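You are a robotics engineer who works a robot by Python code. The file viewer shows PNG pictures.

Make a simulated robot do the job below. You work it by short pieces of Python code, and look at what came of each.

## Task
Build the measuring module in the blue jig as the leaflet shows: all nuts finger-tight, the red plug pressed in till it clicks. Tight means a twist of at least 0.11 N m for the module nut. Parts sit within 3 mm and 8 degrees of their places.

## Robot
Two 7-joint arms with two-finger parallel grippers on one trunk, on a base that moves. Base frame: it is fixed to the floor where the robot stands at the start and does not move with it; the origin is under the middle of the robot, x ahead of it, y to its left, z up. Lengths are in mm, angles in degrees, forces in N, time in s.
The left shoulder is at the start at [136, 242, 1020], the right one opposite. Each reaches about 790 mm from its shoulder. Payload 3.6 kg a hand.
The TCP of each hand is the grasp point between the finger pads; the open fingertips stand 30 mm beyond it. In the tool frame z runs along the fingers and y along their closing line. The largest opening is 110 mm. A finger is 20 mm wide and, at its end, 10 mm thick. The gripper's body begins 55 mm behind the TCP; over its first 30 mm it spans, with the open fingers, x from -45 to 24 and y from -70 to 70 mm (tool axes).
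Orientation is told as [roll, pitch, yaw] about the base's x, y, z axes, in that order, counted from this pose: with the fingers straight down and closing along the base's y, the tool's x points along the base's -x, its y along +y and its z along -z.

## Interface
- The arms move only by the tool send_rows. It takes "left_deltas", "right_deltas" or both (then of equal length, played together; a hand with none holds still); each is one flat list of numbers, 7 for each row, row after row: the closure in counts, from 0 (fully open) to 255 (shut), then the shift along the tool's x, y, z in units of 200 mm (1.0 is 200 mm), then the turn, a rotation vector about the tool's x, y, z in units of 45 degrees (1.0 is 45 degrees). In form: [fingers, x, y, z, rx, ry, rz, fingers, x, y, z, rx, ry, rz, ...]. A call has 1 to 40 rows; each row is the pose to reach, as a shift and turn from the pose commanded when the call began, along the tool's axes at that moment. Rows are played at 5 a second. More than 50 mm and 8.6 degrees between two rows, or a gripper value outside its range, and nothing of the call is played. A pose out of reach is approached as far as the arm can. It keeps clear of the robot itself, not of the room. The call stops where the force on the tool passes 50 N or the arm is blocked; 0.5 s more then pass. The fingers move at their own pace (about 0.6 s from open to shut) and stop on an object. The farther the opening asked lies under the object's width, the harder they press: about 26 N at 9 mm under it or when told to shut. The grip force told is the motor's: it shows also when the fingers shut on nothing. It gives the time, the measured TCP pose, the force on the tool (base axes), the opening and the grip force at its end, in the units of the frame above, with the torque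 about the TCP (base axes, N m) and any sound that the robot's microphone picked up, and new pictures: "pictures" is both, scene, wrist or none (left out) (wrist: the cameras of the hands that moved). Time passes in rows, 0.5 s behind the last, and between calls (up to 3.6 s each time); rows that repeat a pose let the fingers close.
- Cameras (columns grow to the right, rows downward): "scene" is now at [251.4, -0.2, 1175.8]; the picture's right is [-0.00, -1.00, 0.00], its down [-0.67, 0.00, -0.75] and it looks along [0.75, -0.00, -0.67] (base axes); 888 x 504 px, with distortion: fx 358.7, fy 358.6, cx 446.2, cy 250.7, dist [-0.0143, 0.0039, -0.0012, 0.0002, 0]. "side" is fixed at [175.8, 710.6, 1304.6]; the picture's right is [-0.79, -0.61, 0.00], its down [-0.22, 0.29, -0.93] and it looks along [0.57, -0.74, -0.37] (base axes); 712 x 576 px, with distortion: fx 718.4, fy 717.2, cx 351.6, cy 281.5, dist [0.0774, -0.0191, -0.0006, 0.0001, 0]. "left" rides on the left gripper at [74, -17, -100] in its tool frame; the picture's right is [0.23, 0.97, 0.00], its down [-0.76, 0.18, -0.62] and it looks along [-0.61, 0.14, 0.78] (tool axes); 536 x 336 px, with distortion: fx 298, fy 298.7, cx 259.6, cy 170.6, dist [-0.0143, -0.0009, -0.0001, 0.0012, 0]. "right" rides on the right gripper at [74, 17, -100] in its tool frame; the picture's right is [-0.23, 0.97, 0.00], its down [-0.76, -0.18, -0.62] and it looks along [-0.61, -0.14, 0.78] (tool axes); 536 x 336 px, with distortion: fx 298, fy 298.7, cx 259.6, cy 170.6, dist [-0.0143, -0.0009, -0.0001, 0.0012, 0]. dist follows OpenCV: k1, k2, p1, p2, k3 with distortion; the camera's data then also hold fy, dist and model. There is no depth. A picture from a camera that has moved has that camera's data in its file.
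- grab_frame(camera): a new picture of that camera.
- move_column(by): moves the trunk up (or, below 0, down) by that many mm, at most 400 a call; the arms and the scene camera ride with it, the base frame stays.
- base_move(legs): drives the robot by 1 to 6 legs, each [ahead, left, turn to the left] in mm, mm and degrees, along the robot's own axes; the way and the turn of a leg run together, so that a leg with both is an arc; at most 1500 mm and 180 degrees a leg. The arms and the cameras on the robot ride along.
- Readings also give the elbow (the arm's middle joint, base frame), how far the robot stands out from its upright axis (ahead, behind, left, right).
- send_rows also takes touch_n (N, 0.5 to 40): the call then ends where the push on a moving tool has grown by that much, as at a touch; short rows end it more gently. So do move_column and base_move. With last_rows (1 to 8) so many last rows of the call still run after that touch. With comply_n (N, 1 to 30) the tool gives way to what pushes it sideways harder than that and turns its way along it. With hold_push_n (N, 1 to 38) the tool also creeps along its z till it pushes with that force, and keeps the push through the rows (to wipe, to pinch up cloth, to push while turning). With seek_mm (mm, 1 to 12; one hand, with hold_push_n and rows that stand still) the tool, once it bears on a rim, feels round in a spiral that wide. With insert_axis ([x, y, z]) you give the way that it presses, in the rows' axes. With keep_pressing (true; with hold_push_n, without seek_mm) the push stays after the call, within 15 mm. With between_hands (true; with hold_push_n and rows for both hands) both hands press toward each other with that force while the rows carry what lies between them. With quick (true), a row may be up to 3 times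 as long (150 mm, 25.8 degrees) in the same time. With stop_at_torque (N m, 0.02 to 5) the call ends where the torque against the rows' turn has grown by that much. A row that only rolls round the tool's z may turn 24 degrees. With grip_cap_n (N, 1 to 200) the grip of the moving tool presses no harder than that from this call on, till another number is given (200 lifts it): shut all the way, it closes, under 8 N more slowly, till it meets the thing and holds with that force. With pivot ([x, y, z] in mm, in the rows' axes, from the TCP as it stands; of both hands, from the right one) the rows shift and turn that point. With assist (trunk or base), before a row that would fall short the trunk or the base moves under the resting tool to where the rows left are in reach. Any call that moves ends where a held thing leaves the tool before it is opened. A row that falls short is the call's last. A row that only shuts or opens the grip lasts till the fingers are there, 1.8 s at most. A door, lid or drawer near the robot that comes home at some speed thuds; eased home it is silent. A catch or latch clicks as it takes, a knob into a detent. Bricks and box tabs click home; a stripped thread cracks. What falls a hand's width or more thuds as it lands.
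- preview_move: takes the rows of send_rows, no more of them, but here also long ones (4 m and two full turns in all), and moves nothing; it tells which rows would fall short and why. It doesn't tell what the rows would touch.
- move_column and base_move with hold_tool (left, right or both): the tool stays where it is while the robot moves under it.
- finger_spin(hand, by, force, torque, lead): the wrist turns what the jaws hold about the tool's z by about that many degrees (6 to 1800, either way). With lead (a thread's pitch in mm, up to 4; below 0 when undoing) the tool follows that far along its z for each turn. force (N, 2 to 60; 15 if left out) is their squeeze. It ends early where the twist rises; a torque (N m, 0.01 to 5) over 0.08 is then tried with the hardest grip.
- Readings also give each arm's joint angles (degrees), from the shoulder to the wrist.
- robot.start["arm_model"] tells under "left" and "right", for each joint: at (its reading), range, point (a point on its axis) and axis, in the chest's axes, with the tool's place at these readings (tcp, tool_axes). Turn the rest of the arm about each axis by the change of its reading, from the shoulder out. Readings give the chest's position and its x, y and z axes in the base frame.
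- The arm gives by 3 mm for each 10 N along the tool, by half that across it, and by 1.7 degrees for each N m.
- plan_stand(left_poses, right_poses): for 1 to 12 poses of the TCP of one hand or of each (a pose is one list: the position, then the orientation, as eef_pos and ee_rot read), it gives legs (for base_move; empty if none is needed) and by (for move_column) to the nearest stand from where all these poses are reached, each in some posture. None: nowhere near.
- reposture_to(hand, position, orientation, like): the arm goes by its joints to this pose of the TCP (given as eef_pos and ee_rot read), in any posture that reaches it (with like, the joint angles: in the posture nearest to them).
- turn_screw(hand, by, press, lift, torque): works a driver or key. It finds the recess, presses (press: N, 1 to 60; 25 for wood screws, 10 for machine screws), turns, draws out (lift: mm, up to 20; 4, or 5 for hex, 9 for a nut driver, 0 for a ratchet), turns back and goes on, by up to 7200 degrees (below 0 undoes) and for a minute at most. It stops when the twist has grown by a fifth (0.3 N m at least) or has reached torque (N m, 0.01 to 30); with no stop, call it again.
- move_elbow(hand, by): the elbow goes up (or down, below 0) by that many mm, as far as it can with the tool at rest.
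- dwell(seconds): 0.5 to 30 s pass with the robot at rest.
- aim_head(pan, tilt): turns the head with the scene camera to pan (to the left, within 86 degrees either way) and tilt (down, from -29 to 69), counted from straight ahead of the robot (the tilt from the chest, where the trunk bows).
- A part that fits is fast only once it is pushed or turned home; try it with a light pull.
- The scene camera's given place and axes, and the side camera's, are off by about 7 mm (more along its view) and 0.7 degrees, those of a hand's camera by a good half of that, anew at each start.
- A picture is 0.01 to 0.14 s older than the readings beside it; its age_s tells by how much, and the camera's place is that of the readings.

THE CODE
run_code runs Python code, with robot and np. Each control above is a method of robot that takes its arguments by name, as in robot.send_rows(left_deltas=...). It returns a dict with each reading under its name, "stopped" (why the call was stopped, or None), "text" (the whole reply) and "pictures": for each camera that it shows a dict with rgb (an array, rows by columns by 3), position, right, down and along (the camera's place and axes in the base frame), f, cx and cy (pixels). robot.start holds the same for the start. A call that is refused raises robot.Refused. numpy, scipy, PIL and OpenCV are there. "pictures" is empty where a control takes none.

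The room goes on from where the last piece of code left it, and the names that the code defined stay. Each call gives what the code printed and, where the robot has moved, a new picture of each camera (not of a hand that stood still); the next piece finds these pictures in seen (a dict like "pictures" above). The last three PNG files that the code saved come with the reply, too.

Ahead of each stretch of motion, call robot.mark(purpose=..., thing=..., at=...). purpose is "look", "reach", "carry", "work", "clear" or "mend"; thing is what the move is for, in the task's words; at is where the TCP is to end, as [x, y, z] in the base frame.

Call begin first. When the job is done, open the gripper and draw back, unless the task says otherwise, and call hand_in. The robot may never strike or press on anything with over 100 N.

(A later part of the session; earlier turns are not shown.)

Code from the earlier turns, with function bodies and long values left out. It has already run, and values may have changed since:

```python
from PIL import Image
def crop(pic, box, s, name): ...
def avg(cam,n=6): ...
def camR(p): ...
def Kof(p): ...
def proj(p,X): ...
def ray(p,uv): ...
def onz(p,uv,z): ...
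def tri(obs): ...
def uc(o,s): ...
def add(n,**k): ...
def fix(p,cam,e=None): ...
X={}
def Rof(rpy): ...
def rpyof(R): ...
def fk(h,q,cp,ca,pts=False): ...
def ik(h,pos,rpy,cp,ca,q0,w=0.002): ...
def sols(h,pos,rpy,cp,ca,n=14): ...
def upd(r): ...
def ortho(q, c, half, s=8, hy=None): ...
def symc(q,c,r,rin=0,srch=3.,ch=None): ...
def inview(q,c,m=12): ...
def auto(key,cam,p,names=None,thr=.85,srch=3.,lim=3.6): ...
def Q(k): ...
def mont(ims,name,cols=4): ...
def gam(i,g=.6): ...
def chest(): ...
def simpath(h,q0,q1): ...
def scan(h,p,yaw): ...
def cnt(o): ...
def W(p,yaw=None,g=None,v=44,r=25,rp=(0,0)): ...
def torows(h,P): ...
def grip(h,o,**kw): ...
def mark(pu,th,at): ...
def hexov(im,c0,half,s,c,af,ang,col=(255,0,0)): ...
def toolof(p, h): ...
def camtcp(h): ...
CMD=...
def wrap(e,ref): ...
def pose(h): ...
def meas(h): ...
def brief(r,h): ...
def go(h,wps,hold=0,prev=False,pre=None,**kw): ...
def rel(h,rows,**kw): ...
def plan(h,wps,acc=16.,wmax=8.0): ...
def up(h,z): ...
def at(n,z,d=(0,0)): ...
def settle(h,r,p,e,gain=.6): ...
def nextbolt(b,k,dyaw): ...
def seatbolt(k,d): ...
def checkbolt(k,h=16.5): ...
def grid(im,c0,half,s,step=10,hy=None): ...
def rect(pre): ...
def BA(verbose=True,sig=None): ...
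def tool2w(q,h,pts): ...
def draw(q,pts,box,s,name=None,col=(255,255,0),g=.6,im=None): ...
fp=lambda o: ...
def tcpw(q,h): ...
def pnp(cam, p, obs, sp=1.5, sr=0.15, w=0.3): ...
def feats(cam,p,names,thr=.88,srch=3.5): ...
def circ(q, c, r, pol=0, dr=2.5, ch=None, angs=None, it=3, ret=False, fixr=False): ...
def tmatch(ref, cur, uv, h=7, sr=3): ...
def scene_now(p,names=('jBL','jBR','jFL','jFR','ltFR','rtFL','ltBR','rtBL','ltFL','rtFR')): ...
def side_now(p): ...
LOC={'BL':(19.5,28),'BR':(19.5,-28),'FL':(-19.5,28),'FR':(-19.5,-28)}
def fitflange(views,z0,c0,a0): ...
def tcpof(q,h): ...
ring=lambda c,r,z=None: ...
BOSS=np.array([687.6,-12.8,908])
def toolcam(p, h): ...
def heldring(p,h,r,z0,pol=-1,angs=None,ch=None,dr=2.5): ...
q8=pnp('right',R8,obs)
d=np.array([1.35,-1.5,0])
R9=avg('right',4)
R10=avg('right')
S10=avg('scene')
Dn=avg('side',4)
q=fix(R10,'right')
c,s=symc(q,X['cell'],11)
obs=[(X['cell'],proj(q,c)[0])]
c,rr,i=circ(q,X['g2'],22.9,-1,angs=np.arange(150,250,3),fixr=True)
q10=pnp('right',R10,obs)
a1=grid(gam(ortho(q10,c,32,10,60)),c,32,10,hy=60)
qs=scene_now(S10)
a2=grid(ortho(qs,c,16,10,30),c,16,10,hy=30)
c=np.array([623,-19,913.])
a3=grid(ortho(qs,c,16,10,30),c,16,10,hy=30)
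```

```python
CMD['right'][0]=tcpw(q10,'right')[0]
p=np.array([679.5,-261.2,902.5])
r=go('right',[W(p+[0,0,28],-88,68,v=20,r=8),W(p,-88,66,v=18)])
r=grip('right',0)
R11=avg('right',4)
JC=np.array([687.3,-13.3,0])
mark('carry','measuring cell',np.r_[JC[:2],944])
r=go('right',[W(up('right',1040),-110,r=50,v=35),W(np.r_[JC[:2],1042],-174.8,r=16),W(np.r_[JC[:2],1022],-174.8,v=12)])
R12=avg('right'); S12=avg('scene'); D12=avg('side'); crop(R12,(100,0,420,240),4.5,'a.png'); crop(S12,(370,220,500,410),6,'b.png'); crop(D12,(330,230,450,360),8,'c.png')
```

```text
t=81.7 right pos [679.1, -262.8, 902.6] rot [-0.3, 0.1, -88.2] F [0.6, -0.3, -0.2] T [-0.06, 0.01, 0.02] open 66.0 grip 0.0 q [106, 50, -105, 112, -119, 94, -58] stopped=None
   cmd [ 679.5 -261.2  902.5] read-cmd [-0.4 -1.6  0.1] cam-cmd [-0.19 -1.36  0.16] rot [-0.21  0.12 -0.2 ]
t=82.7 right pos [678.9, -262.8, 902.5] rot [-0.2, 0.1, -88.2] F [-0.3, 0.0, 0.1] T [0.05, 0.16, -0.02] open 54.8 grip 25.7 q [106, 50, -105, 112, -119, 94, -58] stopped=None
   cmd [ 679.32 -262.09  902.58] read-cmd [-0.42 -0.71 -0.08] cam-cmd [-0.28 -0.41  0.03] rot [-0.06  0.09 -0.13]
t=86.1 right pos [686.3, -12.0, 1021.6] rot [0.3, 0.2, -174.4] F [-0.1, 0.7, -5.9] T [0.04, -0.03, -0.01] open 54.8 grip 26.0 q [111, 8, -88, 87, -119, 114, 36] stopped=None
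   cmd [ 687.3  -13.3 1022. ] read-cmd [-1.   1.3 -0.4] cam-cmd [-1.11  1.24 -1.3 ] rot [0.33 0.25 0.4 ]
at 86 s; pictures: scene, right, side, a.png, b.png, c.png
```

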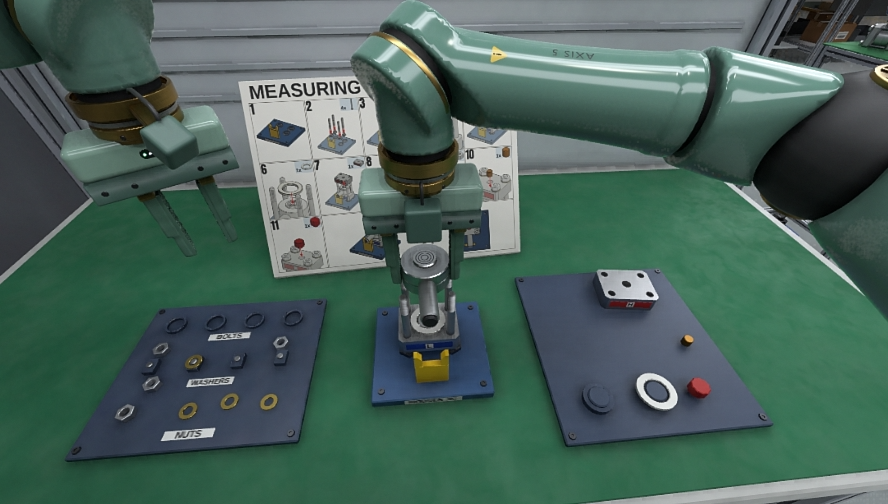

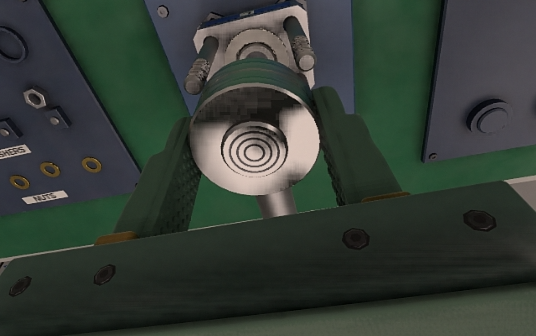

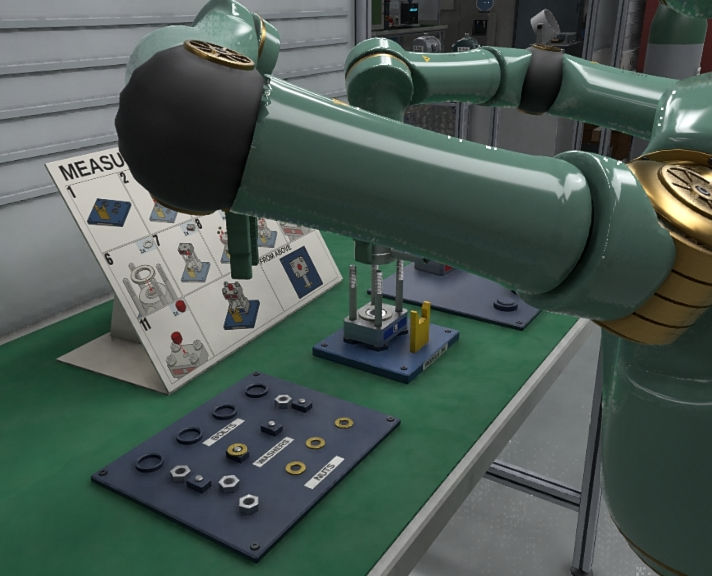

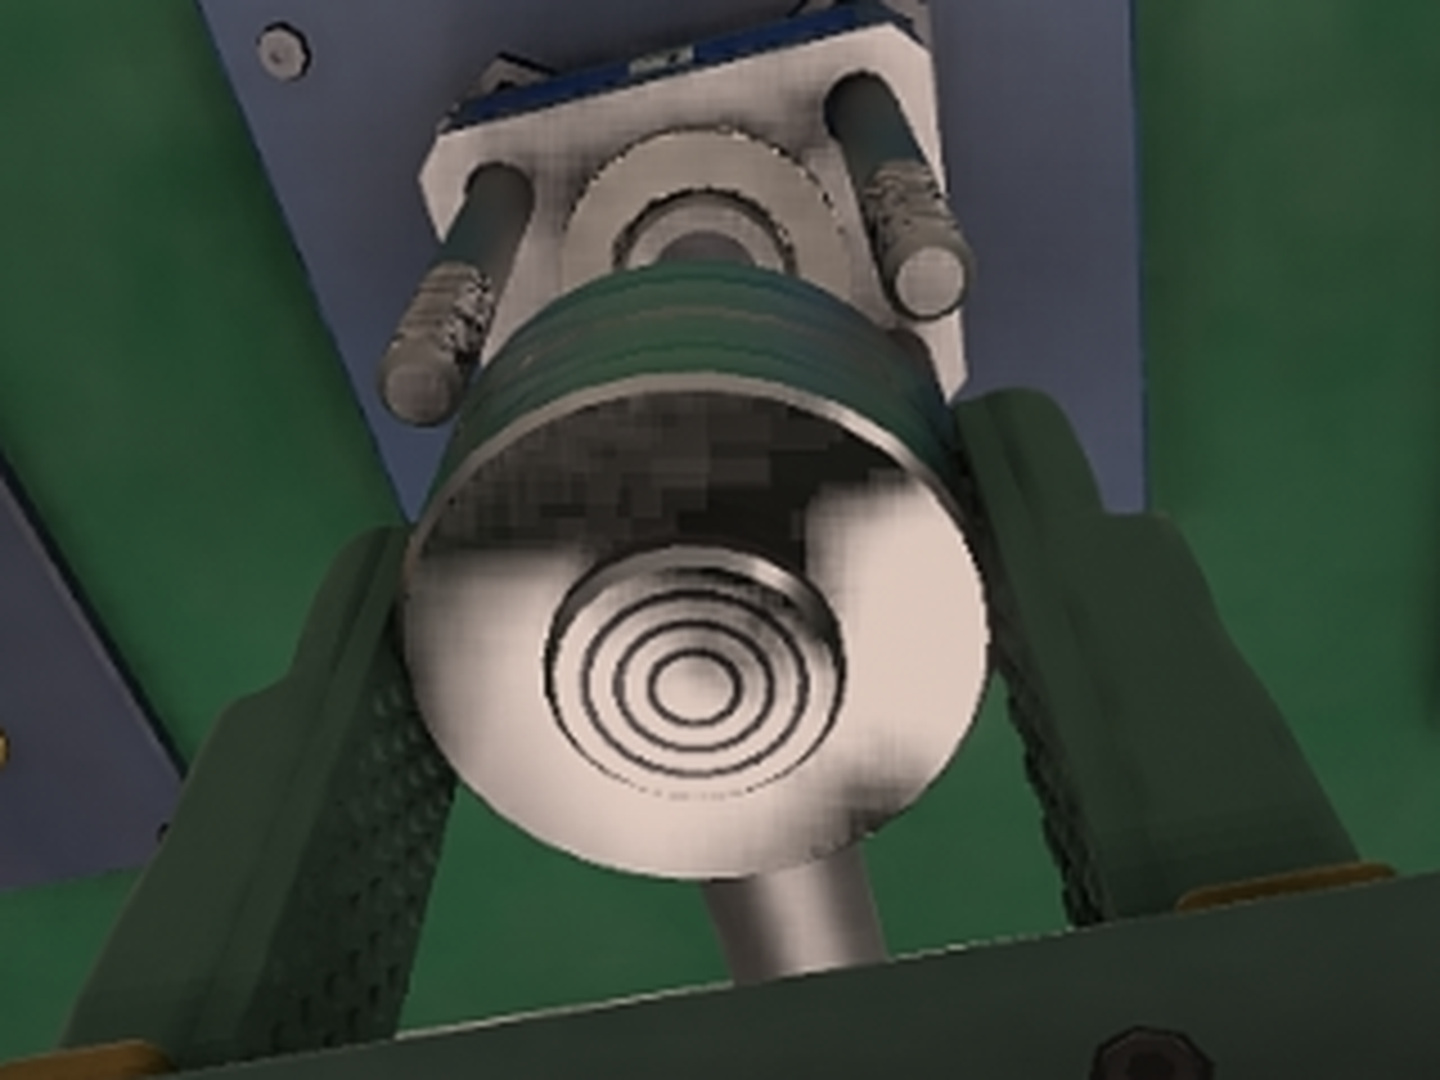

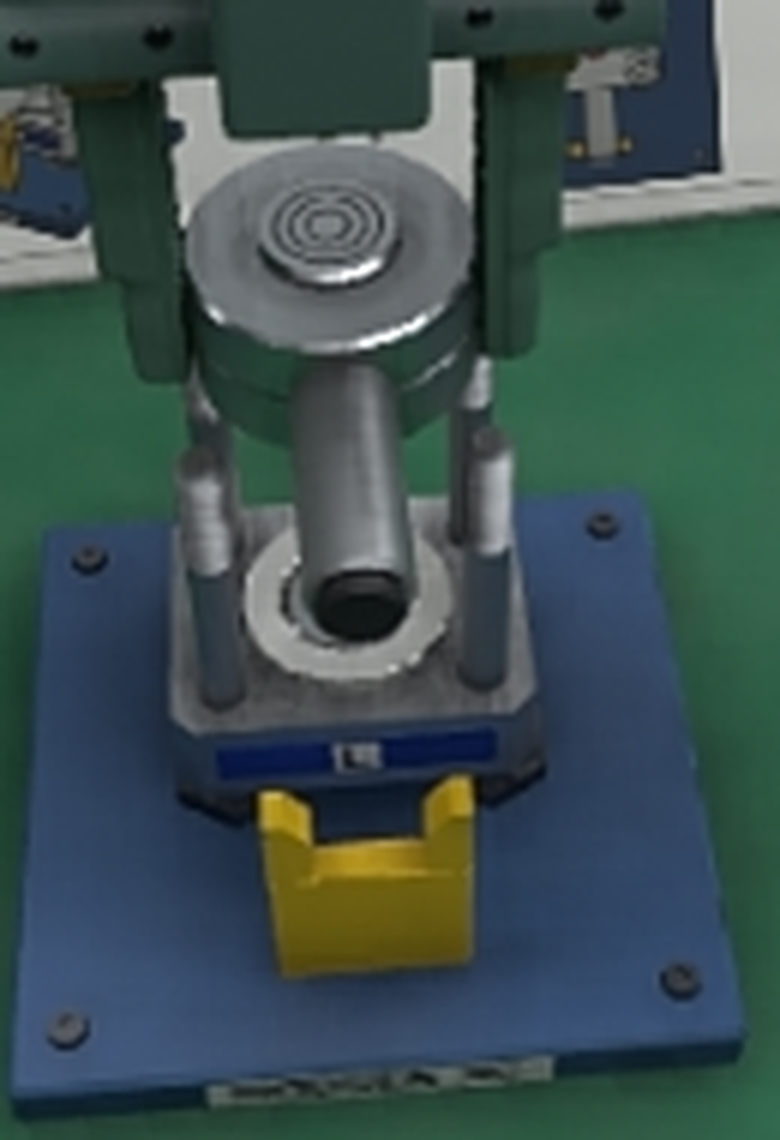

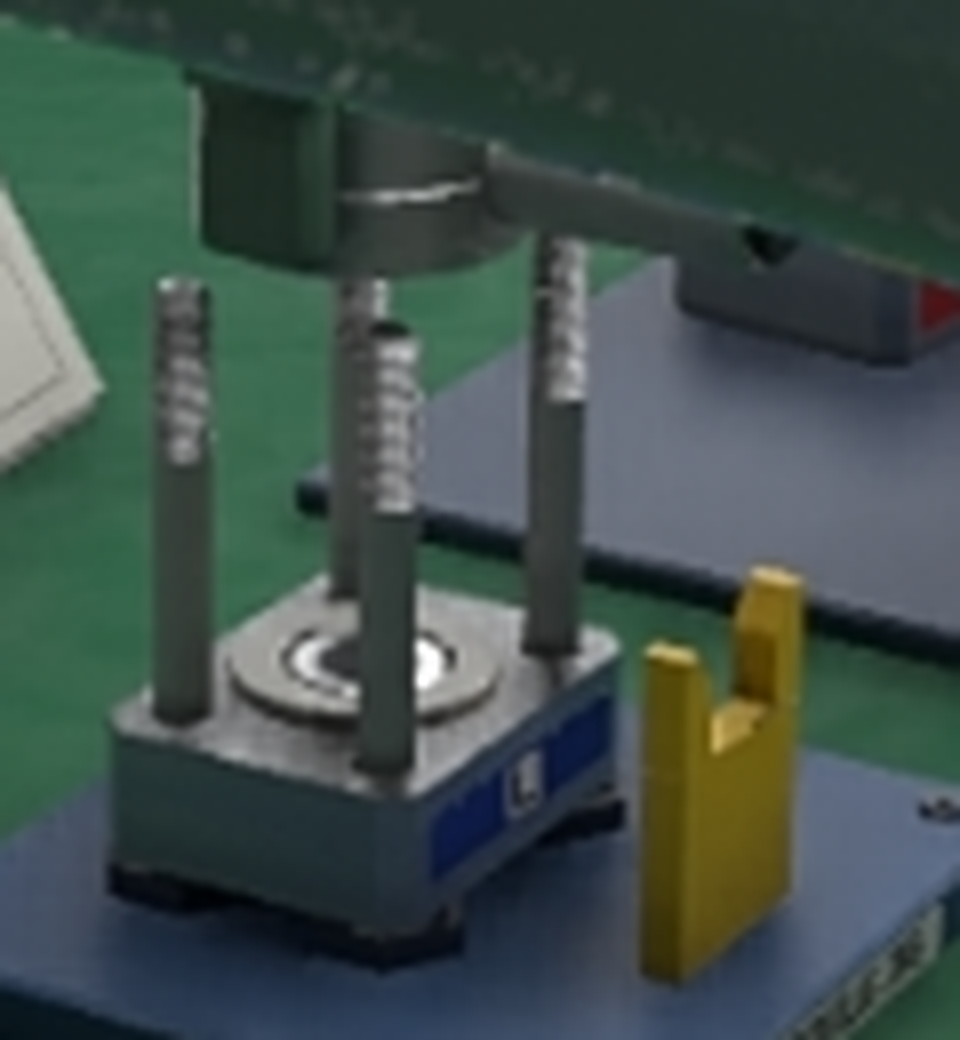

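```python
a=uc((100,0),4.5); s_=uc((370,220),6)
q=fix(R12,'right')
obs=[(X['jBL'],a(281,53))]
def holew(k,c=BOSS,z=904.5,ang=4.8):
    a_=np.radians(ang); l=LOC[k]; return np.array([c[0]+l[0]*np.cos(a_)-l[1]*np.sin(a_),c[1]+l[0]*np.sin(a_)+l[1]*np.cos(a_),z])
for k in('BL','BR'):
    hc=holew(k); c,rr,i=circ(q,hc,5.35,1,angs=np.arange(-80,80,4),fixr=True,dr=2); print(k,c-hc,i); obs.append((hc,proj(q,c)[0]))
f=feats('right',R12,['n4','w4','w3'],thr=.8); obs+=[(X[n],v) for n,v in f.items()]
q12=pnp('right',R12,obs); print(tcpw(q12,'right'))
print('tips',onz(q12,[a(414,392),a(931,281)],980.9),X['tBL'],X['tBR'])
qs=scene_now(S12)
print(tri([(q12,a(696,687)),(qs,s_(329,223))]))
for P_ in (R11,R12):
    qt=toolcam(P_,'right'); print(circ(qt,[-1,0,-1],6.9,-1,dr=1),circ(qt,[-1,0,-5],27,-1,angs=np.arange(-60,60,3),fixr=True))
print('neck end',onz(qs,s_(361,610),1002))
mont([R11['rgb'][40:240,150:370],R12['rgb'][40:240,150:370],np.abs(R11['rgb'].astype(int)-R12['rgb']).astype(np.uint8)[40:240,150:370]],'a.png',3); crop(np.array(Image.open('a.png')),(0,0,672,204),2.2,'a.png')
```

```text
BL [-2.41 -0.08  0.  ] 1.0
BR [-2.3   0.29  0.  ] 0.975
n4[-1.7, -1.8]0.81 w4[-1.2, -1.3]0.68 w3[-1.3, -1.8]0.69 
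pnp right [ 0.2  -1.06 -2.97 -0.   -0.06 -0.1 ] res [[0.0, 0.2], [0.0, -0.3], [0.0, 0.0], [-0.1, 0.1]]
(array([ 688.56,  -13.26, 1022.38]), array([   0.25,    0.33, -174.36]))
tips [[705.13  16.33 980.9 ]
 [709.57 -40.   980.9 ]] [704.11  15.94 980.89] [708.53 -39.83 980.84]
scene refs 6 0.12
(array([ 689.29,  -12.74, 1020.11]), [array([-0.4,  0.1]), array([0.1, 0. ])])
(array([-1.41, -0.26, -1.  ]), np.float64(6.4344644968239075), np.float64(1.0)) (array([-1.07, -0.2 , -5.  ]), 27, np.float64(0.825))
(array([-1.44, -0.22, -1.  ]), np.float64(6.470097910262609), np.float64(1.0)) (array([-1.2 , -0.19, -5.  ]), 27, np.float64(0.75))
neck end [ 614.53  -20.45 1002.  ]
at 86 s; pictures: a.png
```

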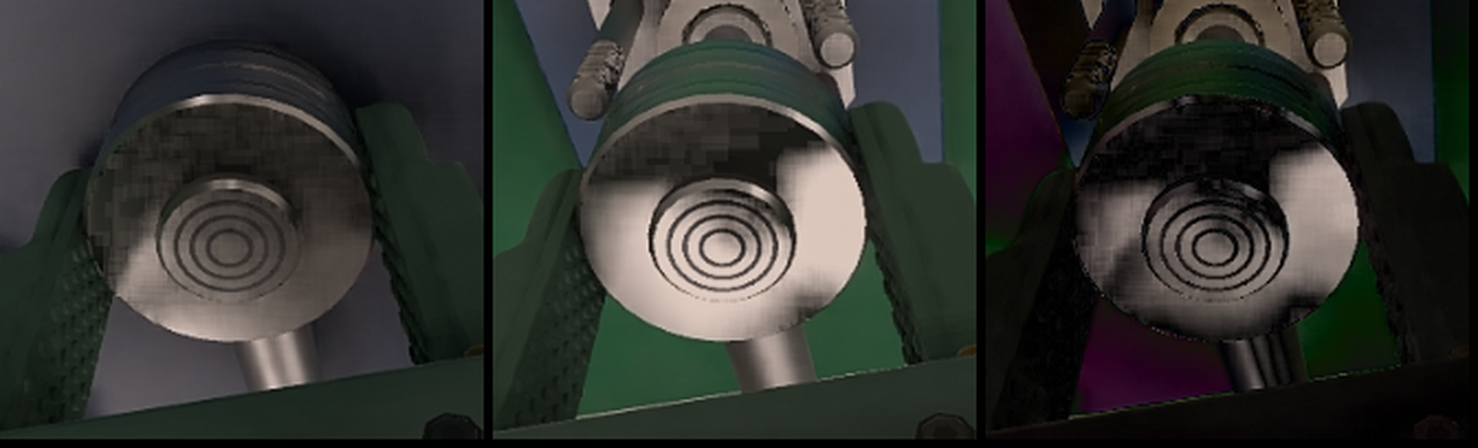

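```python
CMD['right']=list(tcpw(q12,'right')); CMD['right'][1]=wrap(CMD['right'][1],[0,0,-175])
p=pose('right')[0]+[-1.8,-.35,0]
r=go('right',[W(p+[0,0,-3],-174.95,v=3,r=1),W(np.r_[p[:2],950],-174.95,v=5,r=1),W(np.r_[p[:2],939.5],-174.95,v=2)],touch_n=5)
R13=avg('right',4); S13=avg('scene',4); D13=avg('side',4); crop(R13,(100,0,420,240),3,'a.png'); crop(S13,(370,280,500,410),6,'b.png'); crop(D13,(330,240,450,360),8,'c.png')
```

```text
t=90.8 right pos [684.5, -13.0, 943.3] rot [-0.2, -0.1, -175.2] F [0.4, 0.7, -3.7] T [0.02, -0.1, 0.01] open 54.8 grip 26.3 q [101, 8, -90, 89, -125, 108, 41] stopped=stopped in row 21 (right hand): the force on the tool changed by as much as was asked; the commanded pose now lies on the row's line, as far along as the tool got
   cmd [686.76 -13.61 939.5 ] read-cmd [-2.26  0.61  3.8 ] cam-cmd [-2.94  1.68  4.13] rot [-0.17 -0.16 -0.26]
at 91 s; pictures: scene, right, side, a.png, b.png, c.png
```

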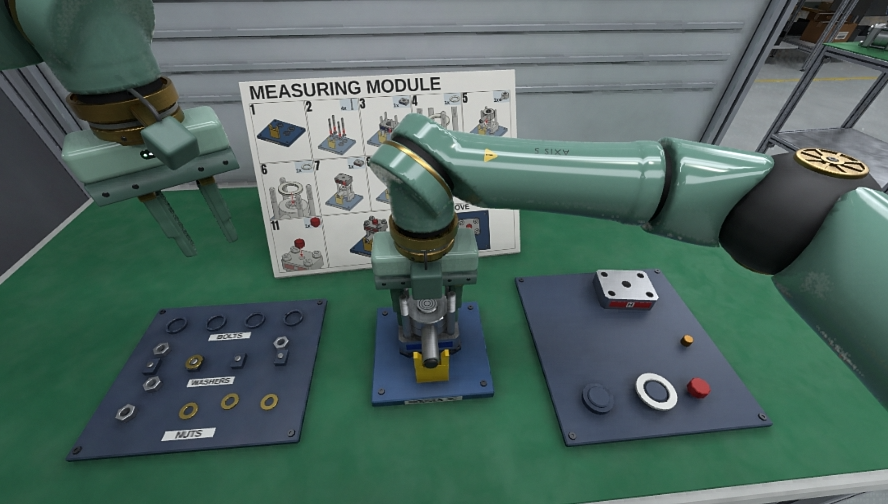

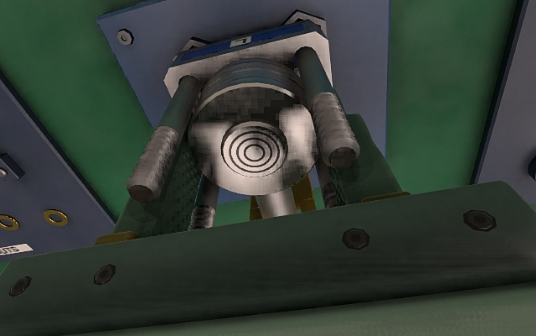

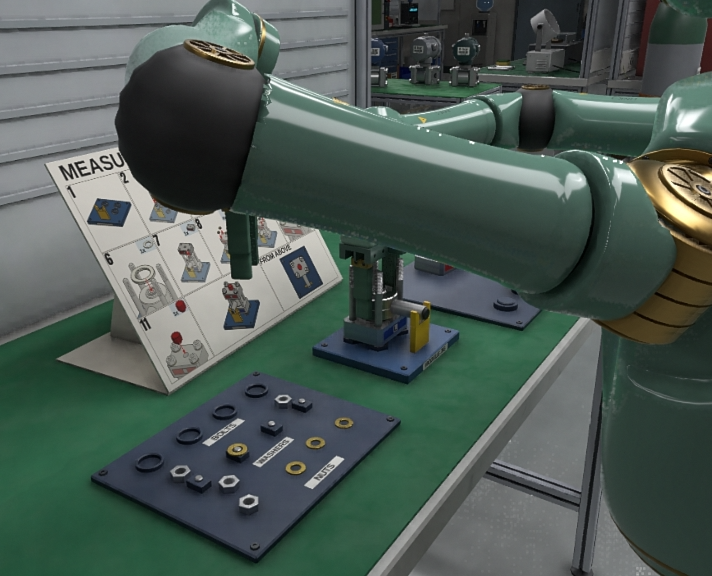

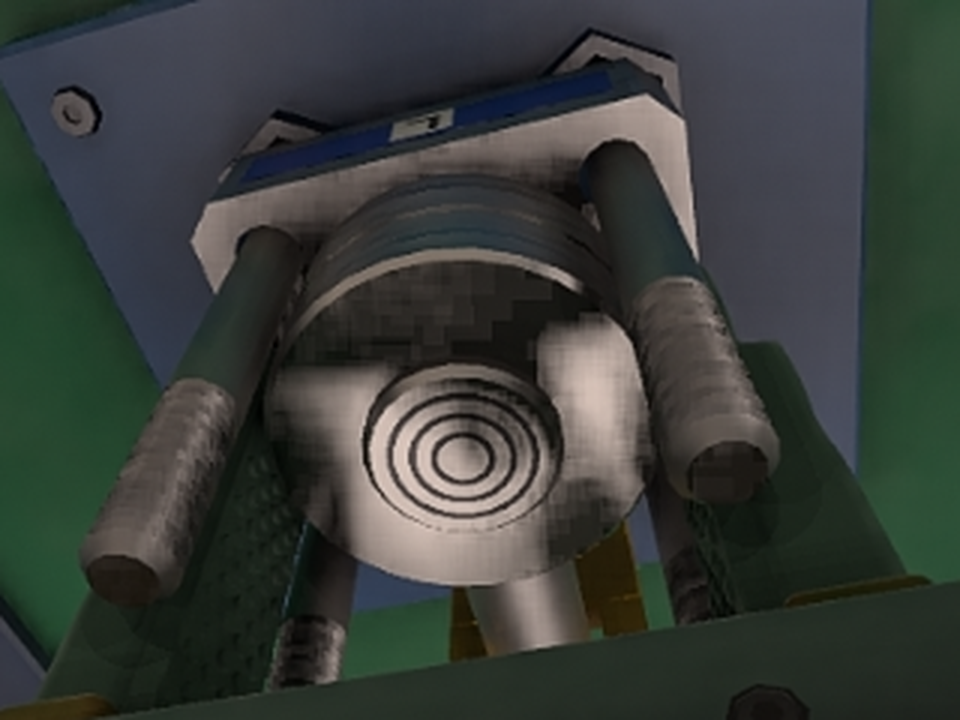

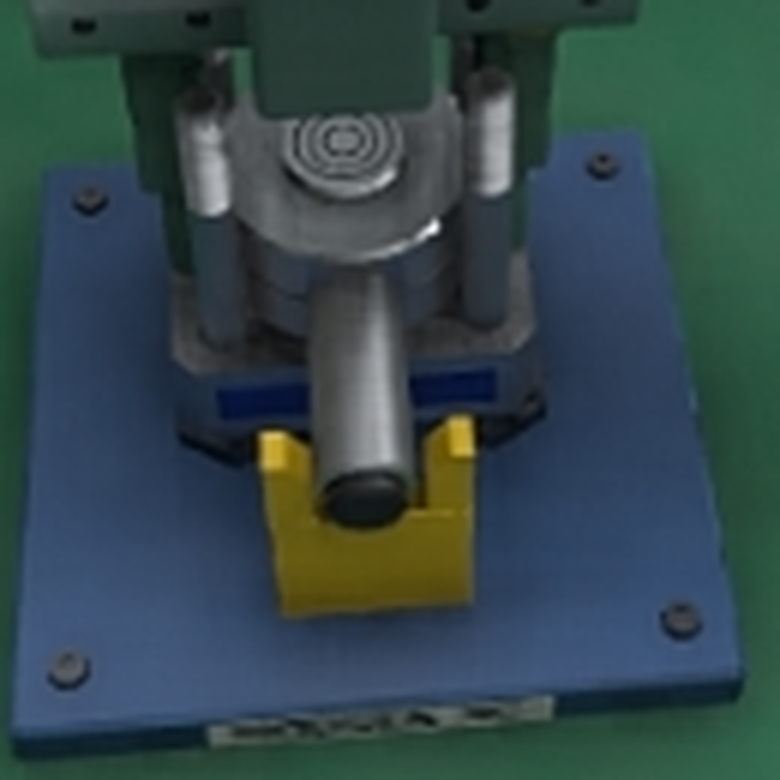

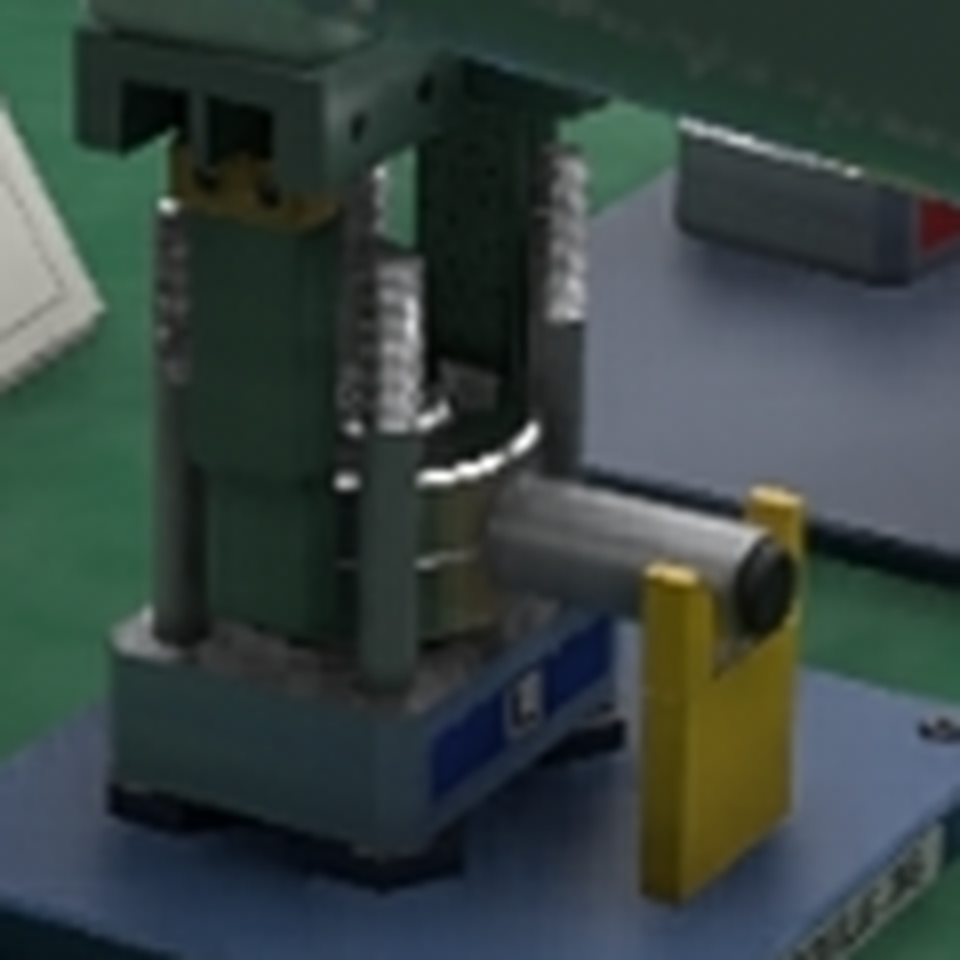

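```python
a=uc((100,0),3); s_=uc((370,280),6)
q=fix(R13,'right'); obs=[(X['jBL'],a(74,112))]
for k in('BL','BR'):
    hc=holew(k); c,rr,i=circ(q,hc,5.35,1,angs=np.arange(-70,70,4),fixr=True,dr=3); print(k,c-hc,i); obs.append((hc,proj(q,c)[0]))
q13=pnp('right',R13,obs,sp=2); print(tcpw(q13,'right'))
qs=scene_now(S13); CC=tri([(q13,a(463,458)),(qs,s_(342,141))]); print(CC)
if np.hypot(*(CC[0]-JC)[:2])<1.6:
    mark('clear','measuring cell',up('right',1030))
    grip('right',66)
    mark('reach','gasket',at('g2',904))
    r=go('right',[W(up('right',1045),-175,66,r=22,v=35),W(at('g2',1030),-88,62,r=45),W(at('g2',933),-85,60)])
    R14=avg('right'); S14=avg('scene'); D14=avg('side'); crop(R14,(100,0,420,240),3,'a.png'); crop(S14,(370,255,500,410),7,'b.png'); crop(D14,(330,240,450,360),8,'c.png')
```

```text
BL [-2.92  0.34  0.  ] 0.9142857142857143
BR [-2.81  0.49  0.  ] 0.9714285714285714
pnp right [ 0.19 -1.94 -2.54 -0.01 -0.04 -0.15] res [[-0.3, 0.4], [0.2, -0.5], [0.0, 0.1]]
(array([686.6 , -13.24, 944.4 ]), array([  -0.26,   -0.2 , -175.13]))
scene refs 4 0.17
(array([687.21, -12.61, 941.96]), [array([-0.3,  0. ]), array([0.1, 0. ])])
t=91.6 right pos [683.8, -12.3, 943.3] rot [-0.2, -0.2, -175.2] F [0.2, -0.3, -0.5] T [0.0, 0.04, -0.03] open 65.7 grip 0.0 q [101, 8, -90, 89, -125, 108, 41] stopped=None
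   cmd [684.16 -12.46 943.47] read-cmd [-0.36  0.16 -0.17] cam-cmd [-0.87 -0.54  0.08] rot [-0.01  0.02 -0.02]
t=95.9 right pos [601.8, -291.4, 934.5] rot [-0.2, 0.0, -85.1] F [0.5, -0.2, -0.4] T [0.01, 0.0, 0.01] open 60.1 grip 0.1 q [111, 63, -105, 130, -121, 100, -59] stopped=None
   cmd [ 601.81 -291.6   933.  ] read-cmd [-0.01  0.2   1.5 ] cam-cmd [ 0.22 -1.17 -0.65] rot [-0.23  0.05 -0.06]
at 96 s; pictures: scene, right, side, a.png, b.png, c.png
```

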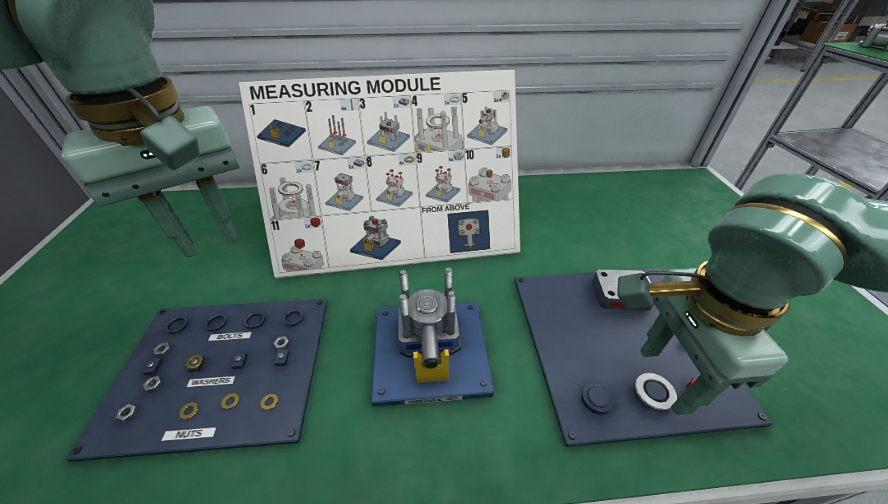

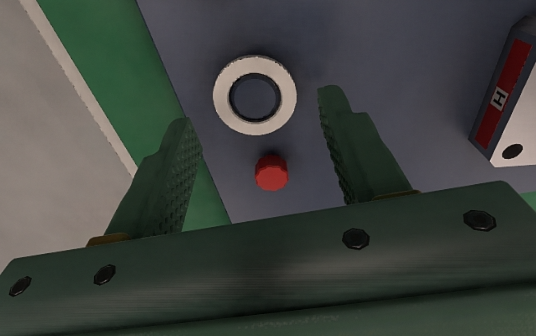

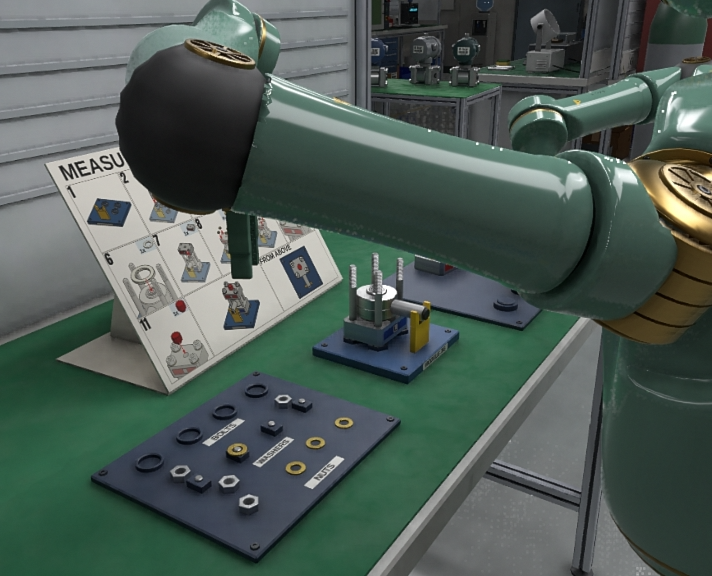

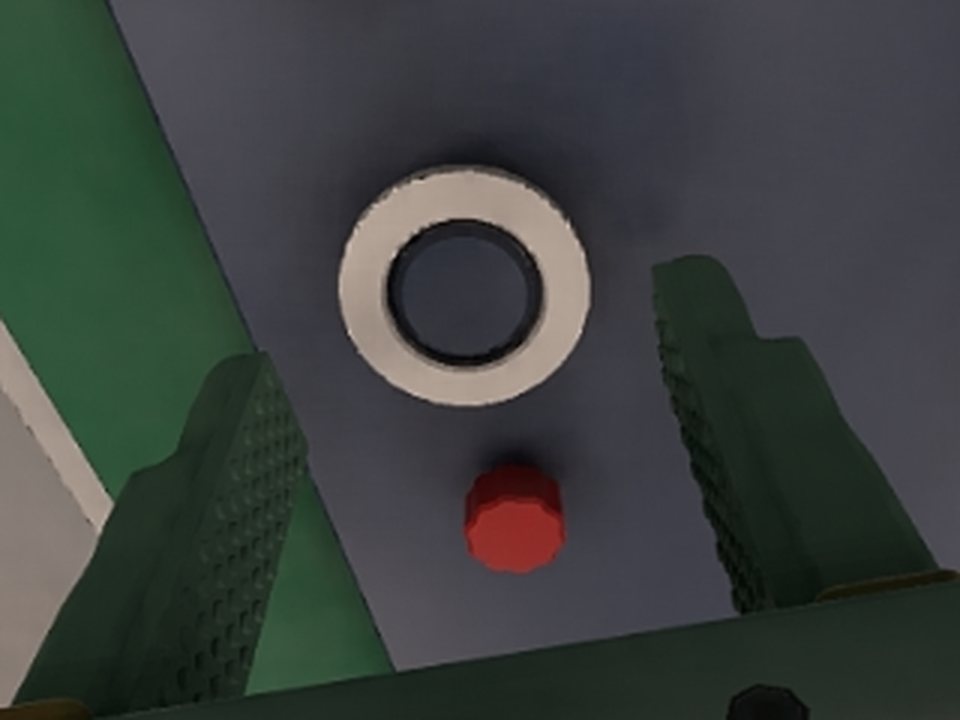

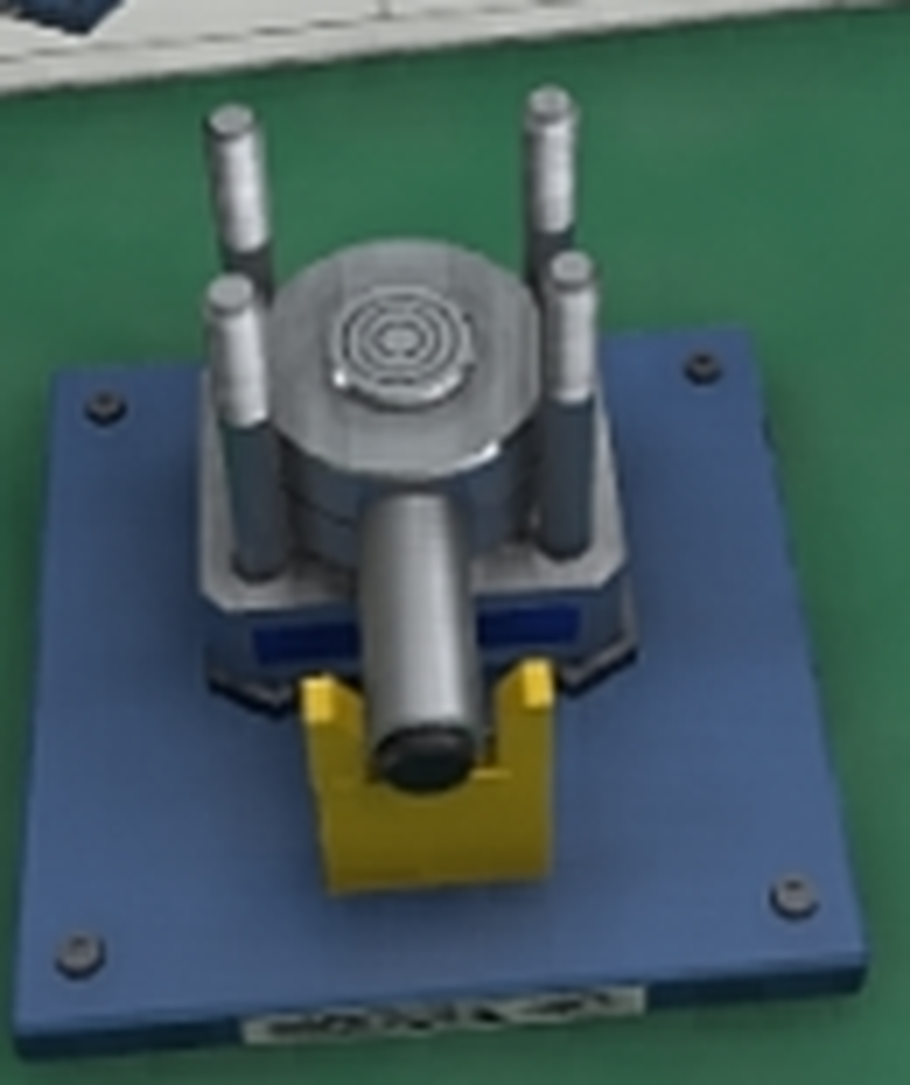

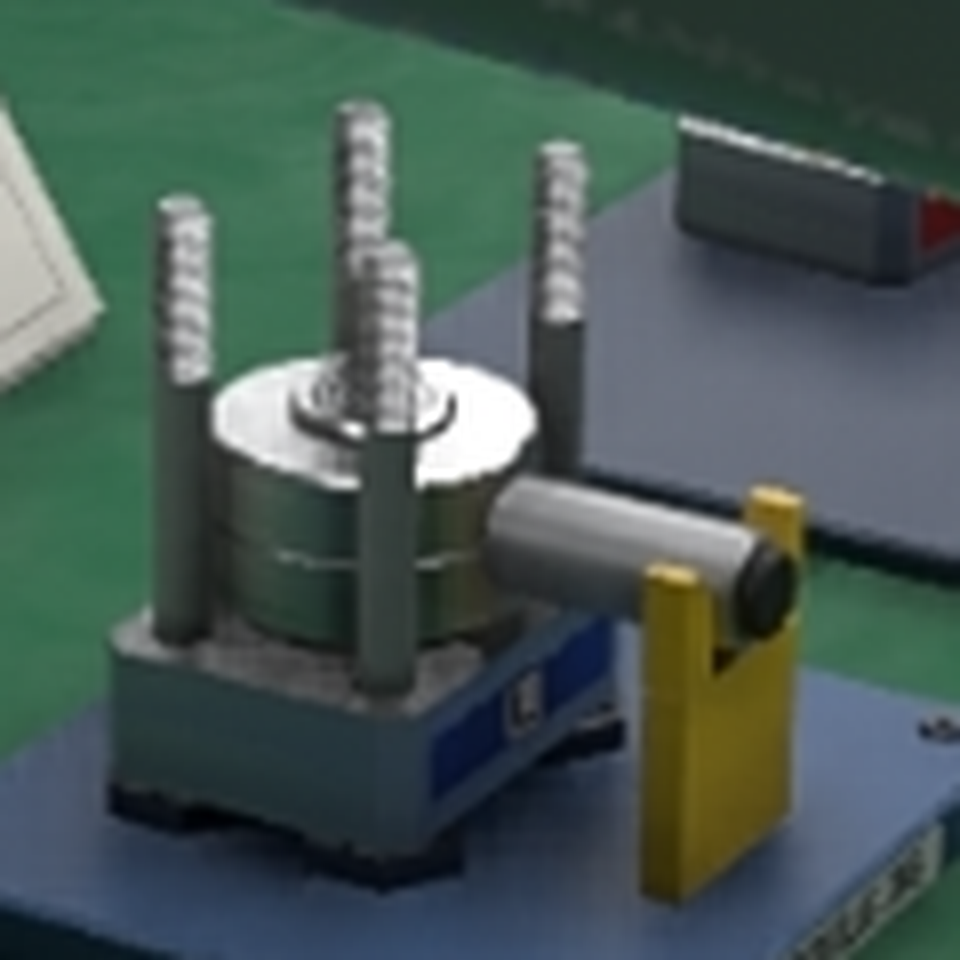

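```python
q=fix(R14,'right'); obs=[]
G2=np.array([601.9,-291.7,879.5])
c,rr,i=circ(q,G2,22.9,-1,dr=3,angs=np.arange(-190,10,4)); print(c-G2,rr,i); obs.append((G2,proj(q,c)[0]))
c,rr,i=circ(q,X['HFR'],5.35,1); print(c-X['HFR'],rr,i); obs.append((X['HFR'],proj(q,c)[0]))
q14=pnp('right',R14,obs,sp=1.); print(tcpw(q14,'right'),CMD['right'])
red=lambda im: im[...,0]-im[...,1]
print('plug',circ(q14,X['plug'],11,-1,ch=lambda im:im[...,0]),X['plug'])
CMD['right'][0]=tcpw(q14,'right')[0]
r=go('right',[W(np.r_[G2[:2],904.7],-85,54,v=16)])
r=grip('right',40)
R15=avg('right',4); hg=heldring(R15,'right',22.9,-25,angs=np.arange(-100,100,4))
CB=np.array([687.2,-12.7,942])
mark('carry','gasket',np.r_[CB[:2],969])
r=go('right',[W(up('right',1030),-85,r=55,v=40),W(np.r_[CB[:2],1042],-85,r=20),W(np.r_[CB[:2],981],-85,v=20)])
R16=avg('right'); S16=avg('scene'); crop(R16,(100,0,420,240),4.5,'a.png')
Dn=avg('side',4); crop(Dn,(330,240,440,350),9,'c.png')
```

```text
[-0.34 -0.87  0.  ] 22.726265163364502 1.0
[-1.91 -0.38  0.  ] 5.292560084797056 0.9833333333333333
pnp right [ 0.05 -0.3  -1.95  0.03  0.08 -0.01] res [[-0.1, -0.0], [0.1, 0.0]]
(array([ 603.26, -291.6 ,  933.66]), array([ -0.19,   0.11, -84.96])) [array([ 601.87, -291.89,  933.26]), array([ -0.09,   0.02, -85.02])]
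plug (array([ 604.73, -344.99,  884.61]), np.float64(10.455645553043684), np.float64(0.36666666666666664)) [ 605.26 -343.53  884.61]
t=97.2 right pos [598.8, -291.5, 904.2] rot [0.0, 0.0, -85.0] F [1.0, 0.2, 0.3] T [-0.01, 0.01, 0.01] open 53.9 grip 0.1 q [107, 63, -106, 130, -124, 96, -57] stopped=None
   cmd [ 601.9 -291.7  904.7] read-cmd [-3.1  0.2 -0.5] cam-cmd [-0.4  -0.99 -1.17] rot [ 0.04  0.06 -0.01]
t=97.8 right pos [599.3, -291.6, 904.6] rot [-0.1, 0.0, -85.0] F [-0.8, -1.3, -0.5] T [-0.01, -0.03, 0.02] open 45.3 grip 13.1 q [107, 63, -106, 130, -124, 96, -57] stopped=None
   cmd [ 600.85 -291.94  904.2 ] read-cmd [-1.55  0.34  0.4 ] cam-cmd [-0.09 -0.92  0.28] rot [-0.09 -0.01 -0.01]
held at z0 [  0.42  -0.39 -25.  ] r 22.88 1.0 by size [  0.49  -0.4  -25.12]
t=101.4 right pos [686.2, -9.8, 980.5] rot [0.0, 0.0, -84.9] F [-0.6, 0.1, 0.1] T [-0.01, 0.04, 0.02] open 45.3 grip 13.7 q [110, 8, -96, 88, -113, 104, -48] stopped=None
   cmd [687.2 -12.7 981. ] read-cmd [-1.   2.9 -0.5] cam-cmd [-0.91  1.58 -0.46] rot [0.03 0.05 0.08]
at 101 s; pictures: scene, right, side, a.png, c.png
```

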